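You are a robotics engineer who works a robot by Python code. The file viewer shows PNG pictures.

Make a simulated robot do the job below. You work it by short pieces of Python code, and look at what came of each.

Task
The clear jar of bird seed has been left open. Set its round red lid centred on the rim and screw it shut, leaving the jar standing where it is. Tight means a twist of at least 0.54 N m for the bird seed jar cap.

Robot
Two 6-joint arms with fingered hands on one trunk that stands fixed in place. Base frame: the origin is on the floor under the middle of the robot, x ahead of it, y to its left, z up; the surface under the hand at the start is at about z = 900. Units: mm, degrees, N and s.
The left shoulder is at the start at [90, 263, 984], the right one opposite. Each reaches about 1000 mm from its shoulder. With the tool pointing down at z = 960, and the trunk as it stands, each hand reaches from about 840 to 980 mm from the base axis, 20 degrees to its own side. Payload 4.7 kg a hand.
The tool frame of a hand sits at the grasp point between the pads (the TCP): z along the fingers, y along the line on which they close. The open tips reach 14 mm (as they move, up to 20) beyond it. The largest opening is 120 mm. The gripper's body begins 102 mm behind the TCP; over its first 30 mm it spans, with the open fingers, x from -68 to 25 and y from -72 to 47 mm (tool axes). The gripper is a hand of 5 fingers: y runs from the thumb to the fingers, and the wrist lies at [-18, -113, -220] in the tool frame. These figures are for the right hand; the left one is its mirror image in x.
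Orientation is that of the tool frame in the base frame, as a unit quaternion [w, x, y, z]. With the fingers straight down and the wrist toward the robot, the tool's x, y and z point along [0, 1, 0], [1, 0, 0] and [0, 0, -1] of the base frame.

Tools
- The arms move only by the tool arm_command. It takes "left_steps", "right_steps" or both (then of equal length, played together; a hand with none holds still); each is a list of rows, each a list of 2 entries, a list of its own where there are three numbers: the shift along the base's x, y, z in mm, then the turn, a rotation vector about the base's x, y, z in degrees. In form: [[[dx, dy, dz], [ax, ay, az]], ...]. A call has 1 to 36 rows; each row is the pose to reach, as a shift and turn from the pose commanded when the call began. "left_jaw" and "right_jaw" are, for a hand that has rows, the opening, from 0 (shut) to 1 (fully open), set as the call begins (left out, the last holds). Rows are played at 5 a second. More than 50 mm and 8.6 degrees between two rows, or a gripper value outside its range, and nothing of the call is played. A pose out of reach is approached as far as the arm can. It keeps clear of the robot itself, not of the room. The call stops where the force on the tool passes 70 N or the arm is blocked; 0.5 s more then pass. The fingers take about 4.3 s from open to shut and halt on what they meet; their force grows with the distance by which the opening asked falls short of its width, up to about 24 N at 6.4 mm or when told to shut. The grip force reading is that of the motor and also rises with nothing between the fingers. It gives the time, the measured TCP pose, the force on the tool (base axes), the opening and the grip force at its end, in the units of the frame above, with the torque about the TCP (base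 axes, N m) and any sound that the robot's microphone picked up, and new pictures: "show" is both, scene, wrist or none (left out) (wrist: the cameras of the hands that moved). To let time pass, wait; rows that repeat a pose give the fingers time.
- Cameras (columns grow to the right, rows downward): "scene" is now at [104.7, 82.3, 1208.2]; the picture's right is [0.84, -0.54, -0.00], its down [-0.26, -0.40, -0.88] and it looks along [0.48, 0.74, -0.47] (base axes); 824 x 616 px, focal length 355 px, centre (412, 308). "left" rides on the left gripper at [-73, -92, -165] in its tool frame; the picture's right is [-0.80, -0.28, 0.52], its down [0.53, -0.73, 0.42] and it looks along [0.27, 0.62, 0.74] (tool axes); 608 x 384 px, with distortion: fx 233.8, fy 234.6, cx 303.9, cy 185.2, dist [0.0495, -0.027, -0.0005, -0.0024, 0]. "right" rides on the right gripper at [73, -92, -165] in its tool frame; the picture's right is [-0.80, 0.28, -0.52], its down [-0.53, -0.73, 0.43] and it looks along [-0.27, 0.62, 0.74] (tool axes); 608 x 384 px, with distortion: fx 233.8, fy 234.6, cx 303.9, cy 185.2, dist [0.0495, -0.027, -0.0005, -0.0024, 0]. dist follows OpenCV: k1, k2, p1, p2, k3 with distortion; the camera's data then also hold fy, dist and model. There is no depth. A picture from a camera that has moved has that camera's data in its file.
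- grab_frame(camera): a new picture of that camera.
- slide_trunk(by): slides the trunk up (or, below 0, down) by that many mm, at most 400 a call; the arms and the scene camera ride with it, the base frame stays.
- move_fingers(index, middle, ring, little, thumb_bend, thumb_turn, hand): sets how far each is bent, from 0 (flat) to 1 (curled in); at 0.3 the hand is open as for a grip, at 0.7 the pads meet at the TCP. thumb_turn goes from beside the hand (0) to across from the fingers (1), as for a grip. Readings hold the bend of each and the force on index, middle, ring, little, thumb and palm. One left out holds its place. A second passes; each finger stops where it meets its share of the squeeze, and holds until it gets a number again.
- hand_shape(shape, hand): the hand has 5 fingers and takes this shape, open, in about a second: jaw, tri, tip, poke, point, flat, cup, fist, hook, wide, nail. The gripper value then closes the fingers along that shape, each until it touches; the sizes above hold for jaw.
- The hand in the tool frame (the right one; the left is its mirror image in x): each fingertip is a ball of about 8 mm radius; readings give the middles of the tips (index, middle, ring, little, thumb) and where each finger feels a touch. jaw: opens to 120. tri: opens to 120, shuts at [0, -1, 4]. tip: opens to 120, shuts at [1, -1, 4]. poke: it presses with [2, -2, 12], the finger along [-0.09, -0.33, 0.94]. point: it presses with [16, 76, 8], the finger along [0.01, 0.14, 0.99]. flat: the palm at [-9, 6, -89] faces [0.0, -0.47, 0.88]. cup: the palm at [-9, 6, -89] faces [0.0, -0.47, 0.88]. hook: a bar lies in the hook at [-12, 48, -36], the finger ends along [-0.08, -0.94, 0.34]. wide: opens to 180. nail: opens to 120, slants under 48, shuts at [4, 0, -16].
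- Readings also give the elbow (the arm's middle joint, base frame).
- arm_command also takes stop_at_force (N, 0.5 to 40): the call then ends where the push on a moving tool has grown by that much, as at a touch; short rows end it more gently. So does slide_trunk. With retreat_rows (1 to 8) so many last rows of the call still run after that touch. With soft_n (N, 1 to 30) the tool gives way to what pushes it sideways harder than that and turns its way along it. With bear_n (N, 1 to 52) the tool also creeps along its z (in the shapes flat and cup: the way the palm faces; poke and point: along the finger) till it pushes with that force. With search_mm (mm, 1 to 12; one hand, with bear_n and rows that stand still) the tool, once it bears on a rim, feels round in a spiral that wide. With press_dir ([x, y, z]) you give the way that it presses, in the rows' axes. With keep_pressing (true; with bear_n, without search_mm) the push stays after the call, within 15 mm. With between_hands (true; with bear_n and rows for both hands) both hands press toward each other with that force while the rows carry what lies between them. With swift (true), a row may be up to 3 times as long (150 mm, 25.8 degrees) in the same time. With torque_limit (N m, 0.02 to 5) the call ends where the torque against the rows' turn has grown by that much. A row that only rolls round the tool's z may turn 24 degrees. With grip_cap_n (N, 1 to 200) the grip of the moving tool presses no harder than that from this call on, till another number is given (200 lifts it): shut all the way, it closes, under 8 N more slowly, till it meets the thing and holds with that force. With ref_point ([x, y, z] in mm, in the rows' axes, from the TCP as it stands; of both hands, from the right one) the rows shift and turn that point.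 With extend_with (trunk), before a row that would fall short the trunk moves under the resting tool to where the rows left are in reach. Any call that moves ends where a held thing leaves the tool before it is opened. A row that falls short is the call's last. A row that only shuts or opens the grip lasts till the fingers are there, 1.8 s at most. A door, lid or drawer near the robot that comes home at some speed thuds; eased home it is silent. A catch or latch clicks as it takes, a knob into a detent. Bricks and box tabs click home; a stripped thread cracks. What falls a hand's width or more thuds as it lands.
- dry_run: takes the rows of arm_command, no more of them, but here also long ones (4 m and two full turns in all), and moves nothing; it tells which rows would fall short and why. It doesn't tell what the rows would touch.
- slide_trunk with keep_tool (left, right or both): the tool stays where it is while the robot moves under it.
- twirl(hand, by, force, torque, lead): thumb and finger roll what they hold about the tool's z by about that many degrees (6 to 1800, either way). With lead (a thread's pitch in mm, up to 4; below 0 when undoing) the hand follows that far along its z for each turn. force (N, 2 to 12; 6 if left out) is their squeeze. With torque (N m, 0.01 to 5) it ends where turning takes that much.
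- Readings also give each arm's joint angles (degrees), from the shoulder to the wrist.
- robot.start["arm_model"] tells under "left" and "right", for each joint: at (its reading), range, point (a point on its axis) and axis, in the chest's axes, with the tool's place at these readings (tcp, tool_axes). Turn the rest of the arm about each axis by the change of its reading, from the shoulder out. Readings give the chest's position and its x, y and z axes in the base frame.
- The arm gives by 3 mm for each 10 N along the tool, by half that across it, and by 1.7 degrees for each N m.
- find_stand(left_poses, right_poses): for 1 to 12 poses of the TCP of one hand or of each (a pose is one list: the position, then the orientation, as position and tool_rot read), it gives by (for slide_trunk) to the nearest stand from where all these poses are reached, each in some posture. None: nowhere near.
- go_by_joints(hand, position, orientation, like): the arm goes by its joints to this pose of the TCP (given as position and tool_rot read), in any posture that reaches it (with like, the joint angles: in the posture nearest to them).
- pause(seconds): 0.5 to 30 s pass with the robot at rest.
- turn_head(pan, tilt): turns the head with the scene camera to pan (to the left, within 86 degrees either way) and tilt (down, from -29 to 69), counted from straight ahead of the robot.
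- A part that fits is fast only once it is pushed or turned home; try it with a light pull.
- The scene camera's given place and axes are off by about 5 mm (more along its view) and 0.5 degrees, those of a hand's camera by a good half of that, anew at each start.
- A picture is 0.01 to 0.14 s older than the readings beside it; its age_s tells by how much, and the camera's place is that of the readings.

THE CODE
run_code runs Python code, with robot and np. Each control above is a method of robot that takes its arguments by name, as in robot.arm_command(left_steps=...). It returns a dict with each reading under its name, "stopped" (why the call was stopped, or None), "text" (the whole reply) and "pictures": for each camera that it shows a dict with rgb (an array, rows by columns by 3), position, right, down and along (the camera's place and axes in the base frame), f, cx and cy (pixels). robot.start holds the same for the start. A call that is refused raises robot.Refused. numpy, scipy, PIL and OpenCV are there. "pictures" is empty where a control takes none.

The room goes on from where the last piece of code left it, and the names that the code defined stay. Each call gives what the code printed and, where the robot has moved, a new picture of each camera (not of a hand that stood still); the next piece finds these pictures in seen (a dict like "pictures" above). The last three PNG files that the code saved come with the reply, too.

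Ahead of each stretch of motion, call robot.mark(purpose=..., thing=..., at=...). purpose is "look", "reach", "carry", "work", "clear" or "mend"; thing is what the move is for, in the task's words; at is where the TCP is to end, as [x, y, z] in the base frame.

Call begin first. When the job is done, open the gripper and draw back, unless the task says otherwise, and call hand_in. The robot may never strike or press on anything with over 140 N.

Request:
begin()

```text
The code runs in /workdir/runs/start0.
time: 0.0
left_position: [296.3, 418.7, 1146.0]
left_tool_rot: [0.001, 0.707, 0.707, 0.0]
left_ft_force: [0.8, 0.8, -0.2]
left_wrist_torque: [0.02, -0.01, -0.04]
left_width: 119.6
left_grasp_force: 0.0
left_shape: jaw
left_bend: [0.3, 0.3, 0.3, 0.3, 0.3, 0.97]
left_finger forces: [0.1, 0.0, 0.1, 0.1, 0.0, 0.0]
left_fingertips: [[-6.9, 67.6, 4.4], [12.5, 68.0, 4.7], [32.9, 68.5, -0.5], [51.7, 66.4, -21.7], [0.3, -69.1, 3.5]]
left_joint angles: [65.7, 117.5, 0.0, 122.0, 124.8, -100.1, 46.5]
left_elbow: [34.4, 645.6, 1165.7]
right_position: [709.8, 14.1, 1277.0]
right_tool_rot: [0.0, 0.707, 0.707, -0.001]
right_ft_force: [0.2, -0.6, -0.7]
right_wrist_torque: [0.02, 0.0, 0.02]
right_width: 119.7
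right_grasp_force: 0.1
right_shape: jaw
right_bend: [0.3, 0.3, 0.3, 0.3, 0.3, 0.97]
right_finger forces: [0.0, 0.0, 0.1, 0.1, 0.0, 0.0]
right_fingertips: [[6.6, 67.7, 3.5], [-12.8, 67.6, 4.7], [-32.1, 69.2, 0.0], [-51.2, 67.2, -22.6], [-0.1, -68.5, 3.0]]
right_joint angles: [126.3, 10.1, 0.0, 25.4, 14.3, -110.9, 23.1]
right_elbow: [409.5, -124.1, 1252.2]
trunk travel left (down, up): [-448.0, 492.0]
chest position: [3.1, 2.5, 971.3]
chest axes: [[1.0, 0.0004, -0.0031], [-0.0004, 1.0, -0.0024], [0.0031, 0.0024, 1.0]]
head pan, tilt: [57.3, 27.9]
at 0 s; pictures: scene, right, left
```

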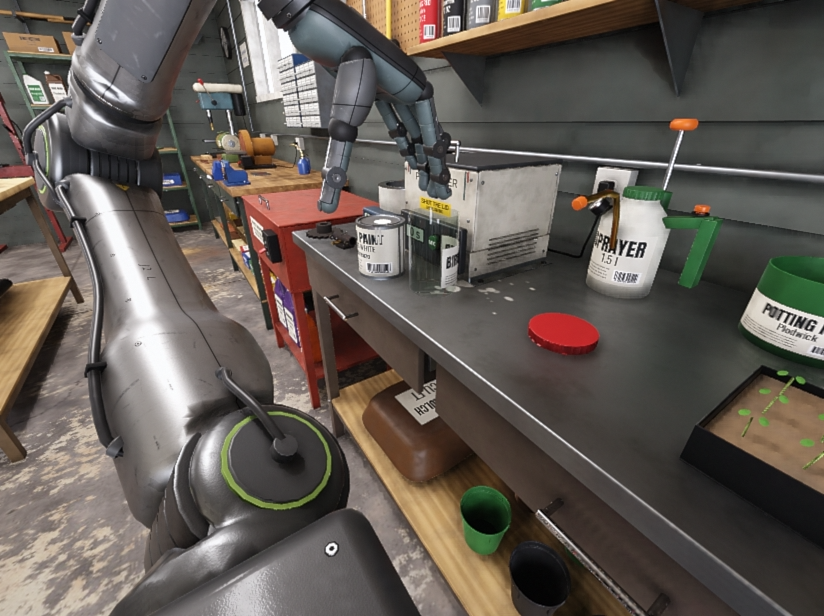

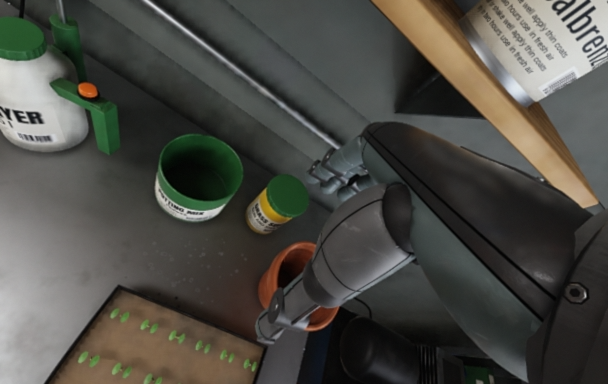

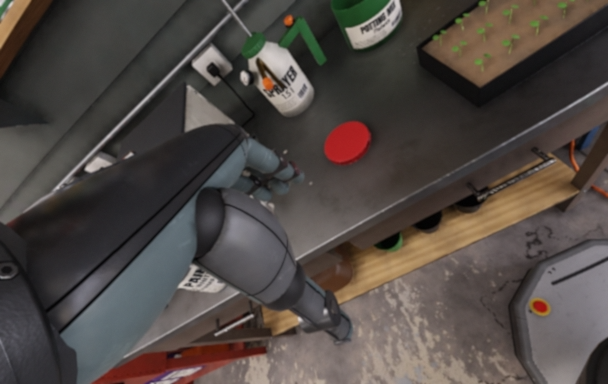

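```python
from PIL import Image
import cv2, json
s=robot.start
print([k for k in s])
for k,p in s['pictures'].items():
    print(k,{a:b for a,b in p.items() if a!='rgb'})
print(json.dumps(s['arm_model']))
P0=s['pictures']
def crop(p,box,sc,name):
    im=Image.fromarray(np.asarray(p['rgb']).astype(np.uint8)).crop(box)
    im=im.resize((int(im.width*sc),int(im.height*sc)),Image.BICUBIC); im.save(name)
crop(P0['scene'],(340,150,640,380),4,'a.png')
crop(P0['scene'],(390,180,490,310),8,'b.png')
crop(P0['left'],(230,80,430,240),5,'c.png')
```

```text
['stopped', 'text', 'time', 'left_position', 'left_tool_rot', 'left_ft_force', 'left_wrist_torque', 'left_width', 'left_grasp_force', 'left_shape', 'left_bend', 'left_finger forces', 'left_fingertips', 'left_joint angles', 'left_elbow', 'right_position', 'right_tool_rot', 'right_ft_force', 'right_wrist_torque', 'right_width', 'right_grasp_force', 'right_shape', 'right_bend', 'right_finger forces', 'right_fingertips', 'right_joint angles', 'right_elbow', 'trunk travel left (down, up)', 'chest position', 'chest axes', 'head pan, tilt', 'pictures', 'arm_model']
scene {'position': array([ 104.7,   82.3, 1208.2]), 'right': array([ 0.8416, -0.5402, -0.0013]), 'down': array([-0.2557, -0.3961, -0.8819]), 'along': array([ 0.4758,  0.7425, -0.4715]), 'f': 355.2, 'cx': 412.0, 'cy': 308.0, 'age_s': 0.024}
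right {'position': array([ 618.4,   88. , 1442.7]), 'right': array([ 0.2789, -0.8031,  0.5265]), 'down': array([-0.7326, -0.5325, -0.424 ]), 'along': array([ 0.6209, -0.2674, -0.7369]), 'f': 233.8, 'cx': 303.9, 'cy': 185.2, 'fy': 234.6, 'dist': array([ 0.0495, -0.027 , -0.0005, -0.0024,  0.    ]), 'model': 'radial', 'age_s': 0.027}
left {'position': array([ 204.4,  345.7, 1312.8]), 'right': array([-0.2783, -0.8049, -0.5241]), 'down': array([-0.7345,  0.5299, -0.424 ]), 'along': array([ 0.619 ,  0.2669, -0.7386]), 'f': 233.8, 'cx': 303.9, 'cy': 185.2, 'fy': 234.6, 'dist': array([ 0.0495, -0.027 , -0.0005, -0.0024,  0.    ]), 'model': 'radial', 'age_s': 0.047}
{"left": {"at": [65.71, 117.47, 0.0, 122.01, 124.84, -100.06, 46.51], "range": [[-66.0, 170.0], [-23.0, 147.0], [0.0, 0.0], [2.0, 144.0], [-164.0, 164.0], [-115.0, 115.0], [-172.0, 172.0]], "point": [[67.0, 189.0, 1.0], [87.3, 260.6, 13.8], [66.3, 378.1, 60.2], [30.6, 643.5, 196.8], [78.3, 589.3, 278.8], [174.4, 430.4, 400.0], [207.7, 430.7, 356.2]], "axis": [[0.0009, -0.9546, -0.2978], [0.4086, -0.2714, 0.8714], [0.0, 0.0, 0.0], [0.8979, 0.291, -0.3304], [-0.4334, 0.7165, -0.5467], [-0.5767, -0.6866, -0.4427], [-0.6061, -0.0037, 0.7954]], "slides": [false, false, false, false, false, false, false], "tcp": [289.0, 413.6, 180.2], "tool_axes": [[-0.0004, 1.0, 0.0043], [1.0, 0.0004, 0.0054], [0.0054, 0.0043, -1.0]]}, "right": {"at": [126.26, 10.06, 0.0, 25.37, 14.28, -110.92, 23.12], "range": [[-66.0, 170.0], [-23.0, 147.0], [0.0, 0.0], [2.0, 144.0], [-164.0, 164.0], [-115.0, 115.0], [-172.0, 172.0]], "point": [[67.0, -193.6, 0.1], [84.9, -258.7, 33.9], [187.2, -221.5, 101.5], [406.6, -126.9, 283.9], [483.8, -91.8, 352.8], [587.3, -11.1, 531.5], [620.6, -10.9, 487.7]], "axis": [[-0.0009, -0.956, 0.2933], [0.5939, -0.2365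, -0.769], [0.0, 0.0, 0.0], [0.099, -0.9271, 0.3615], [0.467, 0.3641, 0.8058], [0.3127, -0.9204, 0.2346], [0.6058, 0.003, -0.7956]], "slides": [false, false, false, false, false, false, false], "tcp": [701.8, 7.6, 311.8], "tool_axes": [[-0.0003, 1.0, 0.0035], [1.0, 0.0003, 0.005], [0.005, 0.0035, -1.0]]}}
at 0 s; pictures: a.png, b.png, c.png
```

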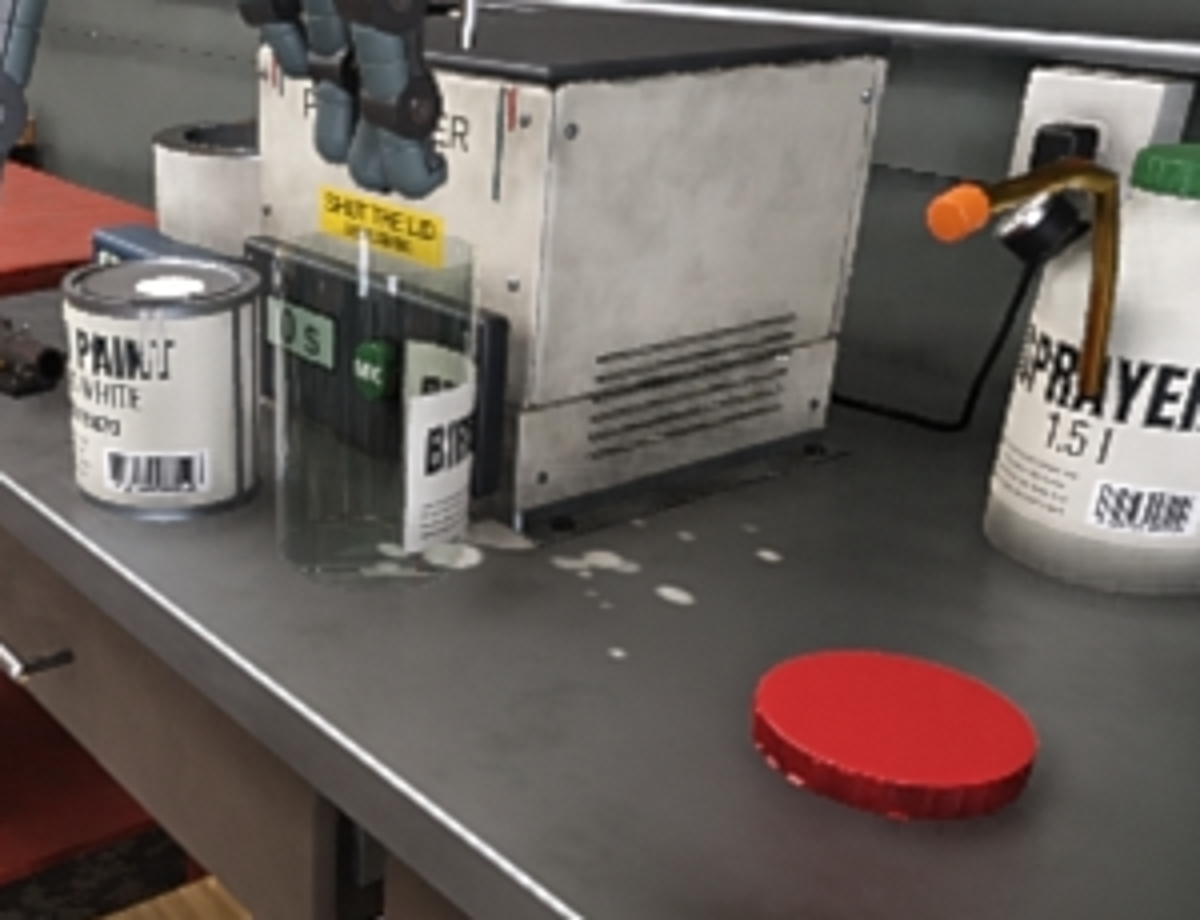

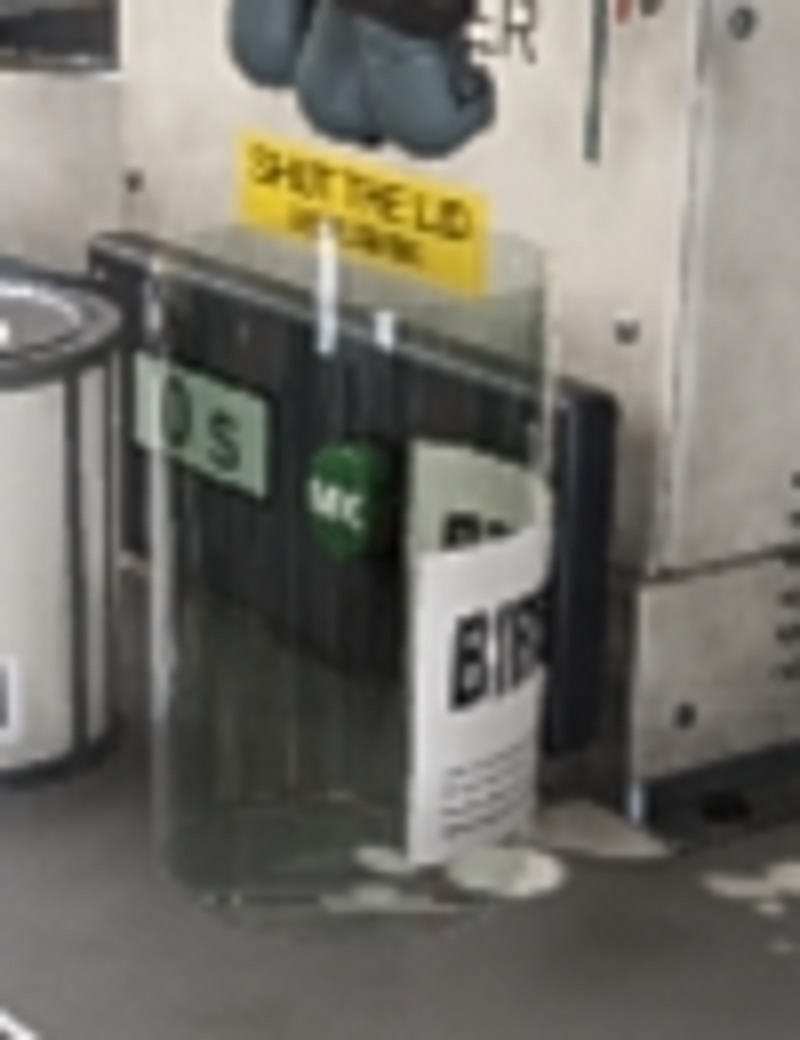

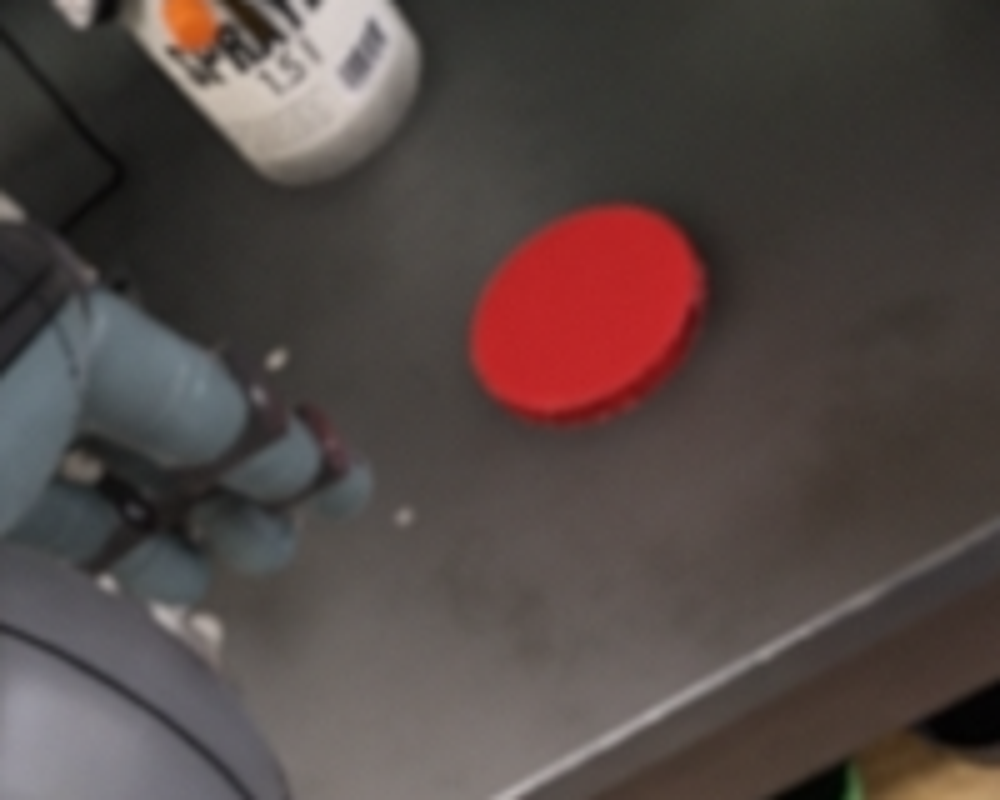

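```python
from scipy.spatial.transform import Rotation as Rot
from scipy.optimize import least_squares
np.set_printoptions(precision=2,suppress=True,linewidth=160)
def KD(p):
    K=np.array([[p['f'],0,p['cx']],[0,p.get('fy',p['f']),p['cy']],[0,0,1.]])
    return K,np.array(p.get('dist',np.zeros(5)),float)
def Rc(p): return np.array([p['right'],p['down'],p['along']])
def ray(p,u,v):
    K,D=KD(p); x=cv2.undistortPoints(np.array([[[u,v]]],float),K,D)[0,0]
    d=Rc(p).T@np.array([x[0],x[1],1]); return np.array(p['position'],float),d/np.linalg.norm(d)
def proj(p,X):
    X=np.atleast_2d(X).astype(float); K,D=KD(p)
    Xc=(X-p['position'])@Rc(p).T
    return cv2.projectPoints(Xc,np.zeros(3),np.zeros(3),K,D)[0][:,0]
def onz(p,u,v,z):
    o,d=ray(p,u,v); return o+d*(z-o[2])/d[2]
def tri(*obs):
    A=np.zeros((3,3));b=np.zeros(3);rs=[ray(*o) for o in obs]
    for o,d in rs:
        M=np.eye(3)-np.outer(d,d);A+=M;b+=M@o
    X=np.linalg.solve(A,b)
    return X,[np.linalg.norm(np.cross(X-o,d)) for o,d in rs]
S=P0['scene'];L=P0['left'];R_=P0['right']
print('lid top',tri((S,340+895/4-.5,150+718/4-.5),(L,230+585/5-.5,80+308/5-.5)))
print('spot',tri((S,340+617/4-.5,150+653/4-.5),(L,230+404/5-.5,80+516/5-.5)))
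print('spot2',tri((S,340+768/4-.5,150+555/4-.5),(L,230+277/5-.5,80+358/5-.5)))
for n,(u,v) in dict(jarfront=(375,587),jarL=(279,550),jarR=(470,550),tinfront=(165,520),tinL=(75,490),tinR=(260,487),shakerc=(522,540),shakerback=(830,450),edge1=(0,475),edge2=(575,915),sprL=(985,530),sprF=(1130,595)).items():
    print(n,onz(S,340+u/4-.5,150+v/4-.5,900))
print(onz(S,294,232,900),onz(S,765,615,900),onz(S,682,458,900))
```

```text
lid top (array([573.93, 358.82, 912.31]), [np.float64(4.323845775976705), np.float64(4.323845775976823)])
spot (array([544.45, 480.93, 894.39]), [np.float64(5.282877582399666), np.float64(5.282877582399512)])
spot2 (array([686.21, 514.47, 896.45]), [np.float64(6.540909654803291), np.float64(6.540909654803442)])
jarfront [477.13 586.17 900.  ]
jarL [460.71 648.28 900.  ]
jarR [543.68 594.7  900.  ]
tinfront [429.55 714.51 900.  ]
tinL [406.8  779.84 900.  ]
tinR [497.41 726.61 900.  ]
shakerc [574.52 589.67 900.  ]
shakerback [818.62 589.23 900.  ]
edge1 [379.89 824.45 900.  ]
edge2 [388.03 347.39 900.  ]
sprL [789.93 465.86 900.  ]
sprF [779.06 380.83 900.  ]
[ 378.58 1181.09  900.  ] [377.01  48.19 900.  ] [472.23 142.34 900.  ]
at 0 s; pictures: none, as the robot has not moved
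```

```python
def avg(cam,n=6):
    ps=[robot.grab_frame(camera=cam)['pictures'][cam] for _ in range(n)]
    p=dict(ps[-1]); p['rgb']=np.mean([np.asarray(q['rgb'],float) for q in ps],0); return p
S1=avg('scene',4)
print({a:b for a,b in S1.items() if a!='rgb'}, np.abs(S1['rgb']-S['rgb']).mean())
def crop2(p,box,sc,name,curves=(),gam=1.0,pts=()):
    a=np.clip(255*(np.asarray(p['rgb'],float)/255)**gam,0,255).astype(np.uint8)
    im=Image.fromarray(a).crop(box); im=np.array(im.resize((int(im.width*sc),int(im.height*sc)),Image.LANCZOS))
    for c in curves:
        uv=(proj(p,c)+.5-np.array(box[:2]))*sc
        for q in uv:
            if np.all(np.abs(q)<1e4): cv2.circle(im,(int(q[0]),int(q[1])),1,(0,255,255),-1)
    Image.fromarray(im).save(name)
crop2(S1,(395,195,475,305),10,'a.png',gam=0.7)
AM=s['arm_model']
C0=np.array(s['chest position']);CA=np.array(s['chest axes']).T
def fk(side,q,h=0,allp=False):
    m=AM[side];R=np.eye(3);t=np.zeros(3);pts=[]
    for i in range(7):
        p=np.array(m['point'][i]);a=np.array(m['axis'][i])
        pts.append(R@p+t)
        if np.linalg.norm(a)<.5: continue
        Ri=Rot.from_rotvec(a/np.linalg.norm(a)*np.radians(q[i]-m['at'][i])).as_matrix()
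        t=t+R@(p-Ri@p);R=R@Ri
    P=CA@(R@np.array(m['tcp'])+t)+C0+[0,0,h];Rt=CA@R@np.array(m['tool_axes']).T
    if allp: return P,Rt,np.array(pts)@CA.T+C0+[0,0,h]
    return P,Rt
for sd in('left','right'): print(fk(sd,AM[sd]['at'],0,True))
```

```text
{'position': array([ 104.7,   82.3, 1208.2]), 'right': array([ 0.84, -0.54, -0.  ]), 'down': array([-0.26, -0.4 , -0.88]), 'along': array([ 0.48,  0.74, -0.47]), 'f': 355.2, 'cx': 412.0, 'cy': 308.0, 'age_s': 0.024} 0.6796845448241079
(array([ 292.49,  416.65, 1149.61]), array([[-0.,  1.,  0.],
       [ 1.,  0.,  0.],
       [ 0.,  0., -1.]]), array([[  70.03,  191.53,  971.64],
       [  90.34,  263.17,  984.2 ],
       [  69.44,  380.77, 1030.39],
       [  34.05,  646.48, 1166.46],
       [  82.03,  592.5 , 1248.44],
       [ 178.57,  433.93, 1369.73],
       [ 211.73,  434.14, 1325.82]]))
(array([ 705.86,   11.13, 1280.91]), array([[-0.,  1.,  0.],
       [ 1.,  0.,  0.],
       [ 0.,  0., -1.]]), array([[  70.18, -191.07,  971.66],
       [  88.21, -256.08, 1005.56],
       [ 190.7 , -218.68, 1072.75],
       [ 410.63, -123.56, 1254.24],
       [ 488.03,  -88.26, 1322.82],
       [ 592.05,   -7.09, 1501.01],
       [ 625.22,   -6.98, 1457.1 ]]))
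at 0 s; pictures: a.png
```

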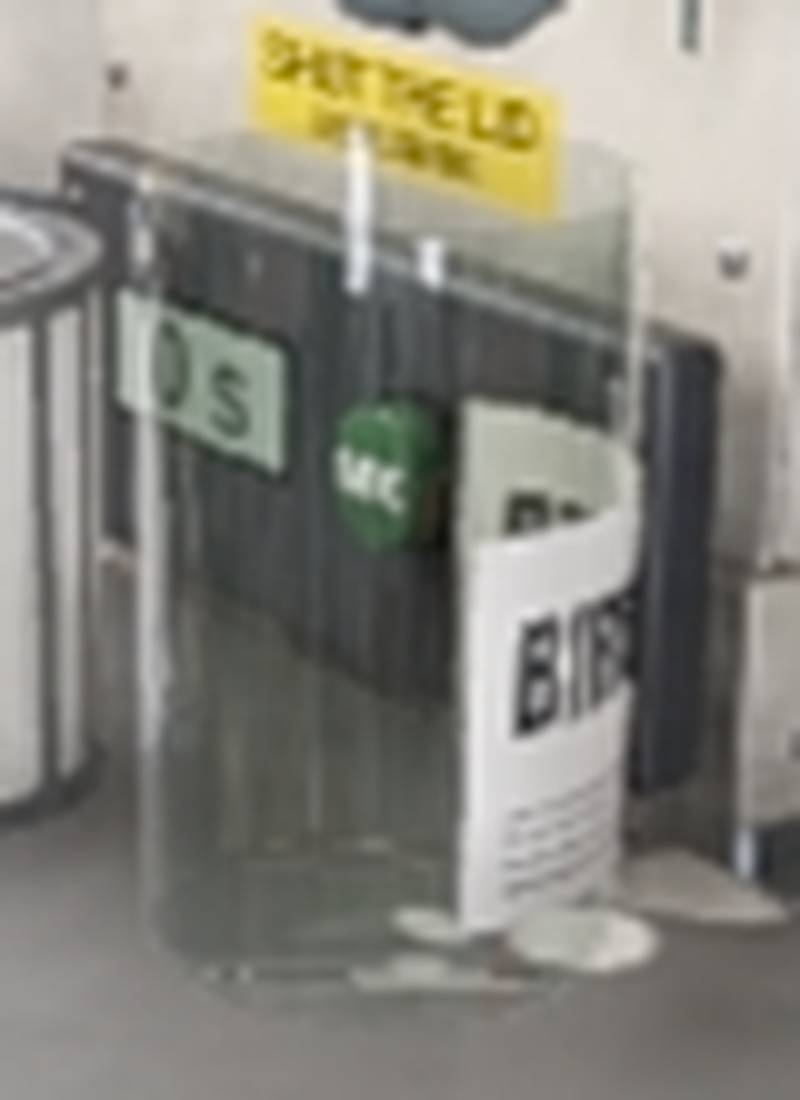

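```python
def circ(c,r,z,n=200):
    t=np.linspace(0,2*np.pi,n,endpoint=False); return np.c_[c[0]+r*np.cos(t),c[1]+r*np.sin(t),np.full(n,z)]
def dcurve(uv,pts):
    return [cv2.pointPolygonTest(uv.astype(np.float32),(float(a),float(b)),True) for a,b in pts]
def sd_poly(uv,pts):
    pts=np.atleast_2d(pts);A=uv;B=np.roll(uv,-1,0);d=B-A
    t=np.clip(((pts[:,None]-A)*d).sum(-1)/((d*d).sum(-1)+1e-12),0,1)
    D=np.linalg.norm(pts[:,None]-(A+t[...,None]*d),axis=-1).min(1)
    return D*np.sign(dcurve(uv,pts))
from scipy.spatial import ConvexHull
def hull(uv): return uv[ConvexHull(uv).vertices]
def U(pts,box,sc): return np.array(pts,float)/sc+np.array(box[:2])-.5
bx=(395,195)
top=U([(200,143),(250,132),(580,142),(620,160),(600,205),(560,218),(500,230),(430,238)],bx,10)
sil=U([(135,220),(137,450),(140,700),(145,920),(643,200),(638,350),(622,830),(250,1005),(400,1025),(520,1005),(190,975)],bx,10)
for zt in (895,900):
    f=lambda x:np.r_[sd_poly(proj(S1,circ(x,x[2],x[3])),top),sd_poly(hull(proj(S1,np.r_[circ(x,x[2],x[3]),circ(x,x[2],zt)])),sil)]
    r=least_squares(f,[502,621,47,1045],diff_step=1e-4);print(zt,r.x,np.abs(r.fun).max())
J=r.x
crop2(S1,(395,195,475,305),10,'a.png',[circ(J,J[2],J[3]),circ(J,J[2],900)],gam=.7)
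def redcont(p,box,sc=4):
    a=np.asarray(p['rgb'],np.float32)[box[1]:box[3],box[0]:box[2]]
    a=cv2.resize(a,None,fx=sc,fy=sc,interpolation=cv2.INTER_CUBIC)
    m=((a[...,0]-1.7*np.maximum(a[...,1],a[...,2]))>15).astype(np.uint8)
    c=max(cv2.findContours(m,cv2.RETR_EXTERNAL,cv2.CHAIN_APPROX_NONE)[0],key=cv2.contourArea)[:,0]
    return (c[::4]+.5)/sc-.5+np.array(box[:2])
cS=redcont(S1,(515,300,615,370));cL=redcont(L,(310,110,385,175))
for zt in (895,900):
  for p,c in((S1,cS),(L,cL)):
    f=lambda x:sd_poly(hull(proj(p,np.r_[circ(x,x[2],x[3]),circ(x,x[2],zt)])),c)
    r=least_squares(f,[574,359,48,915],diff_step=1e-4,loss='soft_l1',f_scale=.5);print(zt,r.x,np.abs(r.fun).mean())
    if p is S1: LD=r.x
crop2(S1,(515,300,615,370),10,'b.png',[circ(LD,LD[2],LD[3]),circ(LD,LD[2],900)],gam=.7)
crop2(S1,(345,130,575,310),5,'c.png',gam=.7)
```

```text
895 [ 507.4   633.59   48.28 1050.92] 1.3365265163463387
900 [ 500.98  624.79   47.51 1053.43] 1.3365265137906506
895 [573.47 363.74  52.5  909.66] 0.18307124554996732
895 [587.43 359.09  56.17 907.09] 0.1314891998115442
900 [565.98 359.25  51.66 914.43] 0.1830705092561141
900 [582.84 358.93  55.49 911.95] 0.13148920074141
at 0 s; pictures: a.png, b.png, c.png
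```

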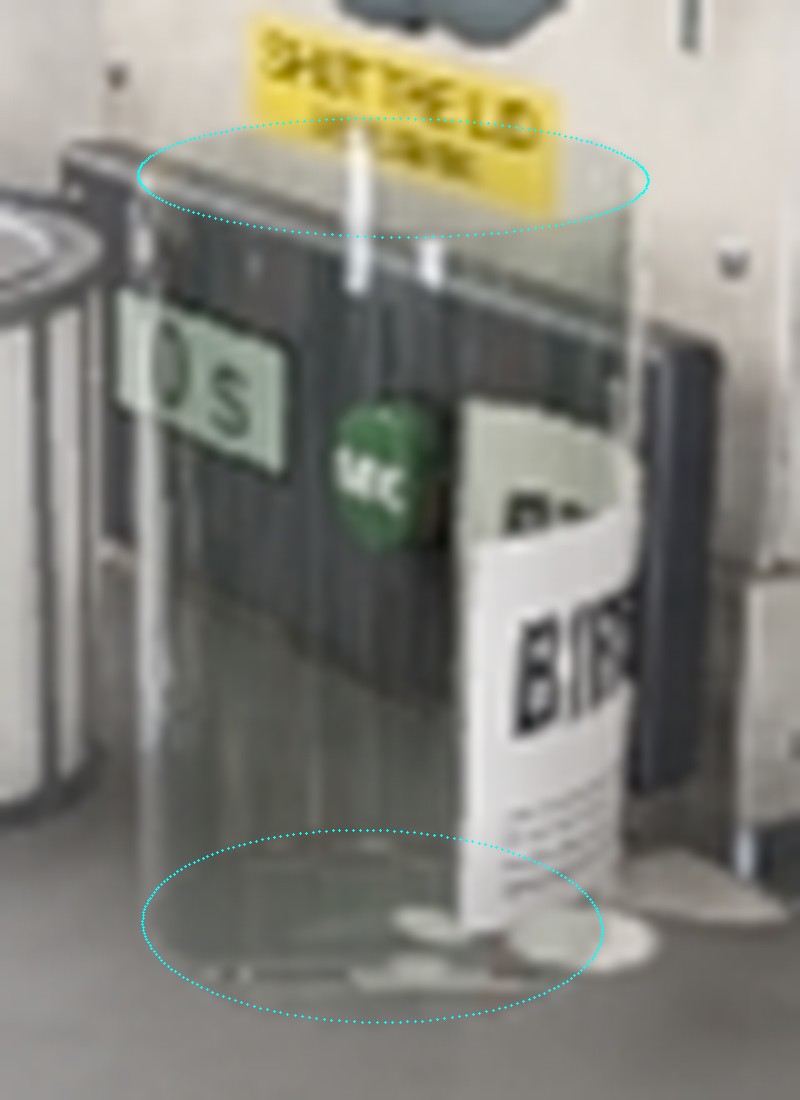

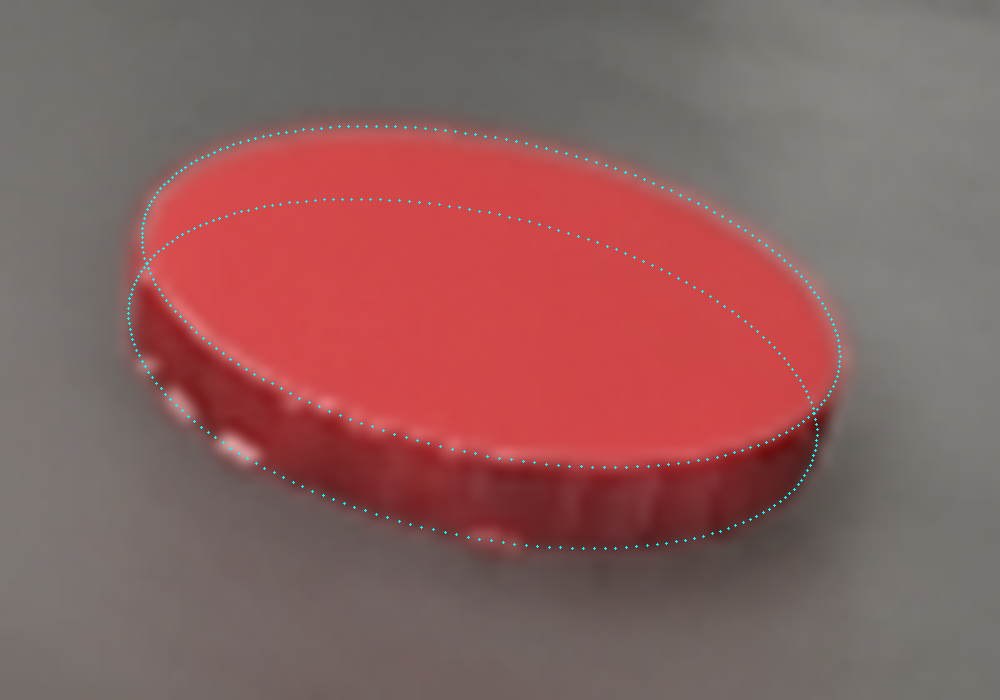

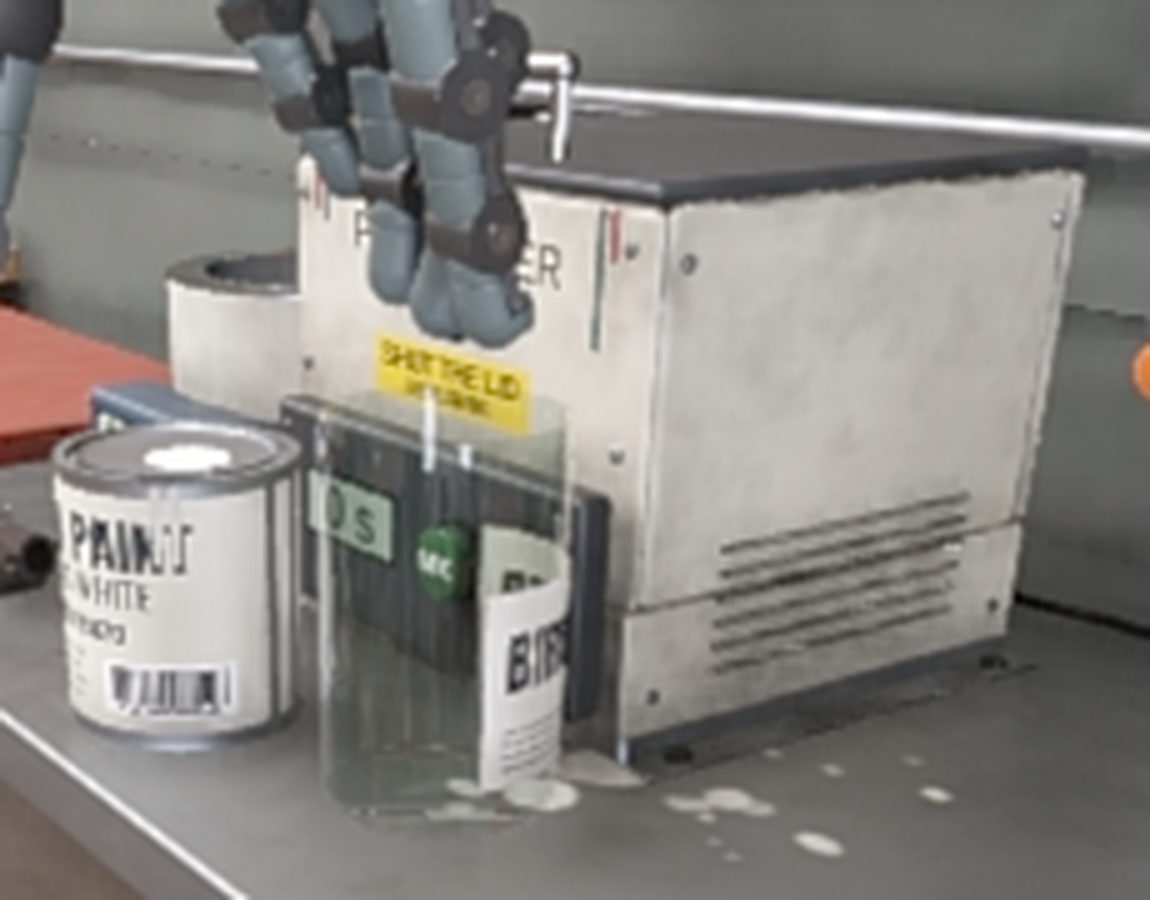

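```python
IDX=[0,1,3,4,5,6]
def Rdown(psi):
    c,s_=np.cos(np.radians(psi)),np.sin(np.radians(psi))
    return np.array([[-s_,c,0],[c,s_,0],[0,0,-1.]]).T
def ik(side,P,R,q0,h=0):
    rg=np.array(AM[side]['range'])[IDX]
    def f(x):
        q=np.zeros(7);q[IDX]=x;p,r=fk(side,q,h)
        return np.r_[p-P,300*Rot.from_matrix(r@R.T).as_rotvec()]
    x0=np.clip(np.array(q0,float)[IDX],rg[:,0]+.01,rg[:,1]-.01)
    r=least_squares(f,x0,bounds=(rg[:,0],rg[:,1]),max_nfev=40,xtol=1e-5,ftol=1e-5)
    q=np.zeros(7);q[IDX]=r.x;return q,np.linalg.norm(r.fun)
import time;t0=time.time()
for h in (0,150,300):
  for nm,P in (('lid',[575,360,912]),('jar',[501,625,1055])):
    q=AM['left']['at'];print('h',h,nm)
    for psi in (0,30,60,90,110,130,150):
        q,e=ik('left',np.array(P),Rdown(psi),q,h)
        print('  ',psi,q.round(0),round(e,1),fk('left',q,h,True)[2][3].round(0))
print(time.time()-t0)
```

```text
h 0 lid
   0 [  48.   57.    0.  125.   65. -115.   45.] 19.6 [353. 583. 873.]
   30 [  43.   63.    0.  129.   61. -115.   69.] 82.9 [313. 615. 880.]
   60 [  38.   72.    0.  131.   66. -115.   97.] 149.5 [262. 649. 911.]
   90 [  34.   81.    0.  132.   79. -115.  130.] 206.9 [214. 673. 956.]
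   110 [  32.   85.    0.  131.   90. -115.  153.] 235.0 [195. 679. 977.]
   130 [  31.   86.    0.  127.   99. -115.  172.] 252.9 [190. 680. 979.]
   150 [  28.   86.    0.  117.  102. -115.  172.] 278.6 [182. 682. 978.]
h 0 jar
   0 [ 26. 110.   0.  92. 107. -78.   9.] 3.8 [  99.  664. 1133.]
   30 [ 16. 122.   0. 100.  99. -73.  45.] 0.0 [  78.  629. 1201.]
   60 [  0. 138.   0. 100. 102. -70.  75.] 0.0 [ 102.  550. 1291.]
   90 [ -9. 147.   0.  95. 109. -78.  98.] 14.8 [ 143.  502. 1321.]
   110 [-12. 147.   0.  92. 114. -85. 112.] 41.5 [ 153.  503. 1318.]
   130 [-15. 147.   0.  87. 120. -93. 125.] 63.1 [ 167.  505. 1313.]
   150 [ -20.  147.    0.   81.  129. -100.  138.] 77.4 [ 184.  507. 1306.]
h 150 lid
   0 [  32.   43.    0.  129.   44. -113.   35.] 0.0 [314. 535. 886.]
   30 [  28.   43.    0.  130.   32. -115.   54.] 59.5 [292. 539. 871.]
   60 [  25.   44.    0.  127.   26. -115.   75.] 130.1 [269. 547. 861.]
   90 [  21.   60.    0.  128.   51. -115.  116.] 196.2 [222. 626. 941.]
   110 [  20.   68.    0.  129.   69. -115.  144.] 226.5 [199. 655. 990.]
   130 [  20.   71.    0.  128.   83. -115.  172.] 242.9 [ 194.  663. 1009.]
   150 [  20.   66.    0.  116.   82. -115.  172.] 259.6 [205. 648. 977.]
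h 150 jar
   0 [  4. 110.   0. 100. 104. -58.  12.] 32.8 [ 102.  667. 1271.]
   30 [  7. 110.   0. 111.  81. -69.  57.] 19.1 [ 102.  667. 1272.]
   60 [-10. 131.   0. 113.  84. -62.  94.] 0.0 [ 128.  593. 1392.]
   90 [-24. 147.   0. 106. 101. -63. 116.] 3.4 [ 200.  510. 1447.]
   110 [-25. 147.   0. 102. 109. -70. 126.] 29.5 [ 206.  511. 1443.]
   130 [-28. 147.   0.  97. 119. -77. 136.] 50.0 [ 216.  513. 1438.]
   150 [-31. 147.   0.  91. 130. -83. 146.] 63.2 [ 228.  515. 1429.]
h 300 lid
   0 [ 16.  31.   0. 123.  26. -98.  20.] 0.0 [224. 477. 930.]
   30 [  19.   19.    0.  124.   -1. -112.   34.] 0.0 [248. 395. 902.]
   60 [  21.    7.    0.  119.  -31. -115.   45.] 24.7 [260. 306. 887.]
   90 [  22.   -2.    0.  111.  -53. -115.   64.] 67.7 [261. 238. 887.]
   110 [  21.   -6.    0.  108.  -61. -115.   79.] 110.5 [251. 210. 885.]
   130 [  19.   -9.    0.  107.  -65. -115.   96.] 161.0 [233. 188. 882.]
   150 [  16.  -12.    0.  107.  -64. -115.  115.] 213.3 [212. 169. 878.]
h 300 jar
   0 [-21. 110.   0. 108.  90. -29.  22.] 8.7 [ 100.  671. 1407.]
   30 [-28. 121.   0. 116.  58. -37.  86.] 0.0 [ 134.  642. 1466.]
   60 [-40. 141.   0. 116.  63. -40. 126.] 0.0 [ 234.  554. 1538.]
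   90 [-42. 147.   0. 112.  85. -46. 136.] 27.1 [ 261.  525. 1549.]
   110 [-42. 147.   0. 108. 100. -51. 140.] 51.3 [ 261.  525. 1548.]
   130 [-43. 147.   0. 103. 114. -57. 145.] 70.0 [ 265.  526. 1544.]
   150 [-45. 147.   0.  97. 129. -63. 151.] 81.9 [ 271.  528. 1537.]
0.5249073505401611
at 0 s; pictures: none, as the robot has not moved
```

```python
rng=np.random.default_rng(0)
def allik(side,P,R,h,n=14,tol=1):
    rg=np.array(AM[side]['range']);out=[]
    for _ in range(n):
        q,e=ik(side,np.array(P,float),R,rng.uniform(rg[:,0],rg[:,1]),h)
        if e<tol and not any(np.abs(q-o).max()<3 for o in out): out.append(q)
    return out
t0=time.time()
for h in (0,100,200,300,400):
    print('h',h,'jar')
    for psi in (-150,-120,-90,-60,-30,0,30,45,60,75,90,105,120,150):
        o=allik('left',[501,625,1055],Rdown(psi),h,10)
        if o: print('  ',psi,[(q[IDX].round(0).astype(int).tolist(),fk('left',q,h,True)[2][3].round(0).astype(int).tolist()) for q in o])
print(time.time()-t0)
```

```text
h 0 jar
   -90 [([-45, 146, 42, 11, 113, 60], [265, 535, 1235])]
   -60 [([-24, 137, 61, -1, 87, 92], [176, 569, 1253])]
   -30 [([1, 124, 78, 148, -69, -42], [100, 619, 1213]), ([2, 124, 79, -33, 69, 138], [99, 620, 1213]), ([42, 96, 81, 110, -96, -20], [164, 678, 1062]), ([41, 96, 81, -70, 96, 160], [163, 678, 1062])]
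   30 [([41, 99, 101, 80, -102, 45], [151, 677, 1076]), ([16, 122, 100, 99, -73, 45], [78, 629, 1201])]
   45 [([7, 131, 100, 100, -70, 61], [83, 590, 1253]), ([7, 131, 100, -80, 70, -119], [83, 590, 1252])]
   60 [([0, 138, 100, 102, -70, 75], [102, 550, 1291]), ([0, 138, 100, -78, 70, -105], [102, 551, 1291])]
   75 [([-7, 145, 97, -73, 73, -93], [129, 513, 1317])]
h 100 jar
   -90 [([-45, 143, 58, 8, 97, 55], [254, 552, 1325])]
   -60 [([-26, 131, 73, -5, 74, 90], [165, 597, 1325]), ([34, 89, 77, 118, -101, -51], [184, 681, 1106]), ([34, 89, 77, -62, 101, 129], [184, 681, 1106])]
   45 [([11, 114, 111, -98, 78, -109], [96, 654, 1254]), ([20, 105, 111, 77, -89, 69], [112, 675, 1197]), ([11, 115, 111, 82, -77, 71], [95, 653, 1256])]
   60 [([-5, 132, 110, 90, -67, 88], [115, 587, 1352])]
   75 [([-13, 141, 107, -83, 66, -80], [148, 540, 1391]), ([-13, 141, 107, 97, -66, 100], [149, 540, 1392])]
h 200 jar
   -90 [([-54, 143, 65, 11, 86, 47], [274, 559, 1398])]
   -60 [([18, 89, 83, -60, 88, 122], [149, 689, 1181]), ([-37, 131, 79, 1, 63, 79], [187, 604, 1404]), ([18, 89, 83, 120, -88, -58], [149, 689, 1181])]
   45 [([2, 108, 117, -110, 74, -101], [103, 673, 1303]), ([-3, 112, 117, -108, 68, -99], [103, 662, 1333]), ([-3, 113, 117, 72, -67, 81], [103, 660, 1338])]
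   60 [([-19, 132, 115, -102, 56, -78], [151, 589, 1441]), ([-19, 132, 115, 78, -56, 102], [151, 589, 1441]), ([20, 87, 118, 59, -107, 83], [157, 687, 1173]), ([20, 88, 118, -121, 107, -97], [157, 687, 1174])]
   75 [([-26, 142, 113, 87, -55, 115], [195, 540, 1475]), ([-26, 142, 113, -93, 55, -65], [195, 540, 1474])]
h 300 jar
   -90 [([26, 72, 74, 107, -110, -85], [215, 662, 1180]), ([26, 72, 74, -73, 110, 95], [215, 662, 1180])]
   -60 [([-56, 137, 80, -160, -57, -120], [246, 590, 1479]), ([11, 83, 85, 114, -82, -62], [139, 688, 1226]), ([-56, 137, 80, 20, 57, 60], [246, 590, 1479])]
   -30 [([-37, 123, 96, -8, 29, 104], [151, 638, 1465]), ([-9, 97, 97, 117, -48, -34], [88, 691, 1323])]
   30 [([-8, 99, 117, 60, -60, 68], [90, 689, 1338]), ([-28, 121, 116, 58, -37, 86], [134, 642, 1466])]
   45 [([3, 88, 119, -127, 84, -104], [110, 693, 1256]), ([-35, 132, 117, -124, 38, -69], [186, 598, 1513]), ([-35, 132, 117, 56, -38, 111], [187, 597, 1514]), ([3, 88, 119, 53, -84, 76], [111, 693, 1255])]
   60 [([11, 78, 119, -133, 104, -97], [147, 681, 1193]), ([-40, 141, 116, 63, -40, 126], [234, 554, 1538]), ([11, 78, 119, 47, -104, 83], [147, 681, 1192])]
h 400 jar
   -90 [([21, 66, 71, -80, 106, 88], [208, 647, 1225])]
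   -60 [([8, 73, 82, -74, 80, 114], [138, 674, 1255]), ([8, 73, 82, 106, -80, -66], [138, 674, 1254])]
   -30 [([-66, 139, 92, -125, -33, -131], [268, 592, 1551]), ([-5, 81, 96, -81, 54, 147], [85, 689, 1300]), ([-5, 81, 96, 99, -54, -33], [85, 689, 1300])]
   0 [([-59, 136, 105, 114, 14, 13], [243, 599, 1566]), ([-10, 84, 108, 70, -47, 20], [67, 692, 1324]), ([-10, 84, 108, -110, 47, -160], [67, 692, 1324])]
   30 [([-5, 77, 116, 46, -70, 59], [82, 684, 1276]), ([-59, 142, 112, 4, -25, 155], [275, 570, 1580])]
   45 [([0, 71, 117, 39, -86, 70], [104, 672, 1235])]
   60 [([6, 65, 117, 32, -101, 78], [133, 653, 1196])]
   75 [([11, 59, 115, 26, -114, 85], [166, 630, 1165]), ([11, 59, 115, -154, 114, -95], [166, 630, 1165])]
13.393882751464844
at 0 s; pictures: none, as the robot has not moved
```

```python
for h in (0,100,200,300,400,480):
    print('h',h,'lid')
    for psi in (-120,-90,-60,-30,0,30,60,90):
        o=allik('left',[575,360,912],Rdown(psi),h,10)
        if o: print('  ',psi,[(q[IDX].round(0).astype(int).tolist(),fk('left',q,h,True)[2][3].round(0).astype(int).tolist()) for q in o])
```

```text
h 0 lid
   -60 [([50, 57, 105, 94, -105, -12], [357, 582, 881]), ([50, 57, 105, -86, 105, 168], [357, 582, 881])]
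   -30 [([48, 59, 117, 79, -105, 18], [347, 591, 881]), ([48, 59, 117, -101, 105, -162], [347, 591, 881])]
h 100 lid
   -90 [([44, 48, 97, 97, -113, -44], [362, 547, 912]), ([44, 48, 97, -83, 113, 136], [362, 547, 912])]
   -60 [([38, 54, 109, 87, -99, -17], [320, 583, 912]), ([38, 54, 109, -93, 99, 163], [320, 583, 912])]
   -30 [([36, 54, 120, 71, -99, 14], [307, 589, 906]), ([36, 54, 120, -109, 99, -166], [307, 589, 906])]
h 200 lid
   -90 [([35, 43, 97, -92, 110, 127], [328, 534, 949]), ([35, 43, 97, 88, -110, -53], [328, 534, 949])]
   -60 [([28, 48, 109, 79, -95, -25], [284, 565, 945]), ([28, 48, 109, -101, 95, 155], [284, 565, 944])]
   -30 [([25, 47, 120, 61, -94, 6], [265, 566, 930])]
   0 [([26, 39, 128, 37, -109, 30], [285, 519, 895]), ([26, 39, 128, -143, 109, -150], [284, 519, 895])]
h 300 lid
   -90 [([28, 38, 93, -101, 107, 116], [297, 510, 996]), ([28, 38, 93, 79, -107, -64], [297, 509, 996])]
   -60 [([21, 41, 105, -109, 91, 145], [248, 534, 985]), ([21, 41, 105, 71, -91, -35], [249, 534, 985])]
   -30 [([17, 39, 116, 51, -88, -4], [221, 527, 965])]
   0 [([16, 31, 123, 26, -98, 20], [224, 477, 930])]
   30 [([19, 19, 124, -1, -112, 34], [248, 395, 902])]
h 400 lid
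   -90 [([24, 32, 85, -110, 102, 104], [274, 480, 1057]), ([24, 32, 85, 70, -102, -76], [274, 479, 1057])]
   -60 [([16, 34, 97, 64, -86, -47], [220, 497, 1041])]
   -30 [([11, 31, 107, 45, -79, -16], [183, 484, 1019]), ([11, 31, 108, -135, 79, 164], [182, 484, 1019])]
   0 [([9, 23, 115, 19, -85, 12], [172, 434, 990]), ([9, 23, 115, -161, 85, -168], [172, 434, 990])]
   30 [([11, 13, 116, -7, -95, 32], [187, 361, 970])]
   60 [([16, 6, 110, 152, 106, -128], [219, 303, 971]), ([16, 6, 110, -28, -106, 52], [220, 303, 971])]
h 480 lid
   -120 [([30, 25, 63, 57, -112, -114], [321, 424, 1136]), ([30, 25, 64, -123, 112, 66], [320, 424, 1136])]
   -90 [([22, 28, 75, 65, -96, -86], [266, 455, 1118])]
   -60 [([14, 29, 87, 60, -80, -57], [208, 467, 1098]), ([14, 29, 87, -120, 80, 123], [208, 467, 1098])]
   -30 [([8, 26, 98, -138, 71, 155], [163, 452, 1076]), ([8, 26, 98, 42, -71, -24], [164, 452, 1076])]
   0 [([5, 19, 105, 16, -73, 7], [145, 404, 1053])]
   30 [([7, 10, 106, -9, -81, 33], [155, 340, 1038])]
   60 [([12, 4, 101, -28, -93, 57], [189, 292, 1040]), ([11, 4, 101, 152, 93, -123], [189, 292, 1040])]
   90 [([19, 3, 91, -36, -108, 83], [240, 276, 1057]), ([19, 3, 91, 144, 108, -97], [240, 276, 1057])]
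at 0 s; pictures: none, as the robot has not moved
```

```python
def Rside(az,pitch,up=1):
    a,p=np.radians([az,pitch]);z=np.array([np.cos(a)*np.cos(p),np.sin(a)*np.cos(p),-np.sin(p)])
    y=up*np.array([np.sin(a),-np.cos(a),0]);return np.c_[np.cross(y,z),y,z]
for h in (0,120,250):
  for up in (1,-1):
    for pitch in (0,20):
      res=[]
      for az in ((50,60,70,80,90) if up>0 else (0,10,20,30,40)):
        o=allik('right',[501,625,985],Rside(az,pitch,up),h,5)
        if o: res.append((az,o[0][IDX].round(0).astype(int).tolist(),fk('right',o[0],h,True)[2][3].round(0).astype(int).tolist()))
      print(h,up,pitch,res)
a=np.asarray(S1['rgb'],float)[255:305,395:495].mean(2)
a=np.clip((a-60)/60,0,1)*255
Image.fromarray(a.astype(np.uint8)).resize((1200,600),Image.BICUBIC).save('a.png')
```

```text
0 1 0 []
0 1 20 []
0 -1 0 []
0 -1 20 []
120 1 0 []
120 1 20 []
120 -1 0 []
120 -1 20 []
250 1 0 []
250 1 20 []
250 -1 0 []
250 -1 20 []
at 0 s; pictures: a.png
```

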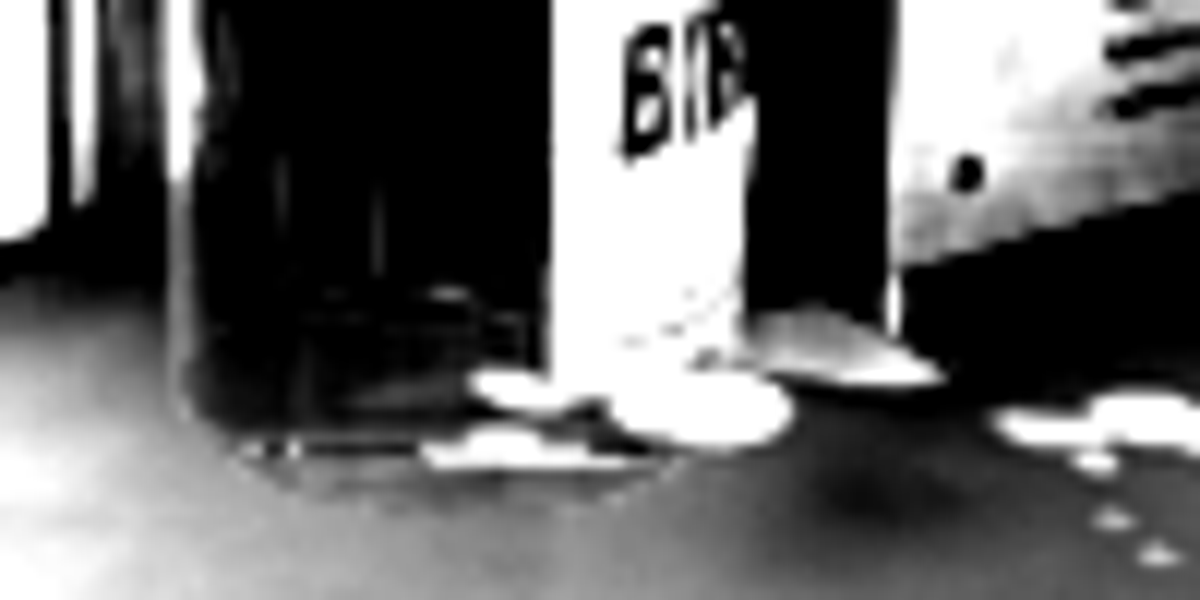

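```python
rg=np.array(AM['right']['range'])[IDX]
for h in(-200,0,200,400):
    best=1e9
    for _ in range(8):
        def f(x):
            q=np.zeros(7);q[IDX]=x;return fk('right',q,h)[0]-[501,625,985]
        r=least_squares(f,rng.uniform(rg[:,0],rg[:,1]),bounds=(rg[:,0],rg[:,1]));best=min(best,np.linalg.norm(r.fun))
    print(h,best)
def line_y(obs):
    A=[];b=[]
    for o in obs:
        p,d=ray(*o);n=np.array([d[2],-d[0]]);n/=np.linalg.norm(n);A.append(n);b.append(n@p[[0,2]])
    x=np.linalg.lstsq(np.array(A),np.array(b),rcond=None)[0];return x,np.array(A)@x-b
print('shelf front low edge',line_y([(S,412,54),(S,500,35),(S,600,8),(R_,405,0),(R_,500,110),(R_,580,203)]))
print('pipe',line_y([(S,600,162),(S,800,180),(R_,200,44),(R_,320,135),(L,150,107)]))
crop2(S1,(380,0,824,200),2.5,'a.png',gam=.7)
crop2(R_,(300,0,608,260),3.5,'b.png',gam=.7)
crop2(L,(0,0,300,260),3.5,'c.png',gam=.7)
```

```text
-200 53.68868224860706
0 125.5139569276192
200 202.03093836963686
400 253.21015099242098
shelf front low edge (array([ 901.58, 1398.31]), array([ 2.36, -3.65,  0.93,  4.18,  0.11, -3.95]))
pipe (array([1057.36, 1104.54]), array([ 1.83,  4.28,  0.72,  1.5 , -8.08]))
at 0 s; pictures: a.png, b.png, c.png
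```

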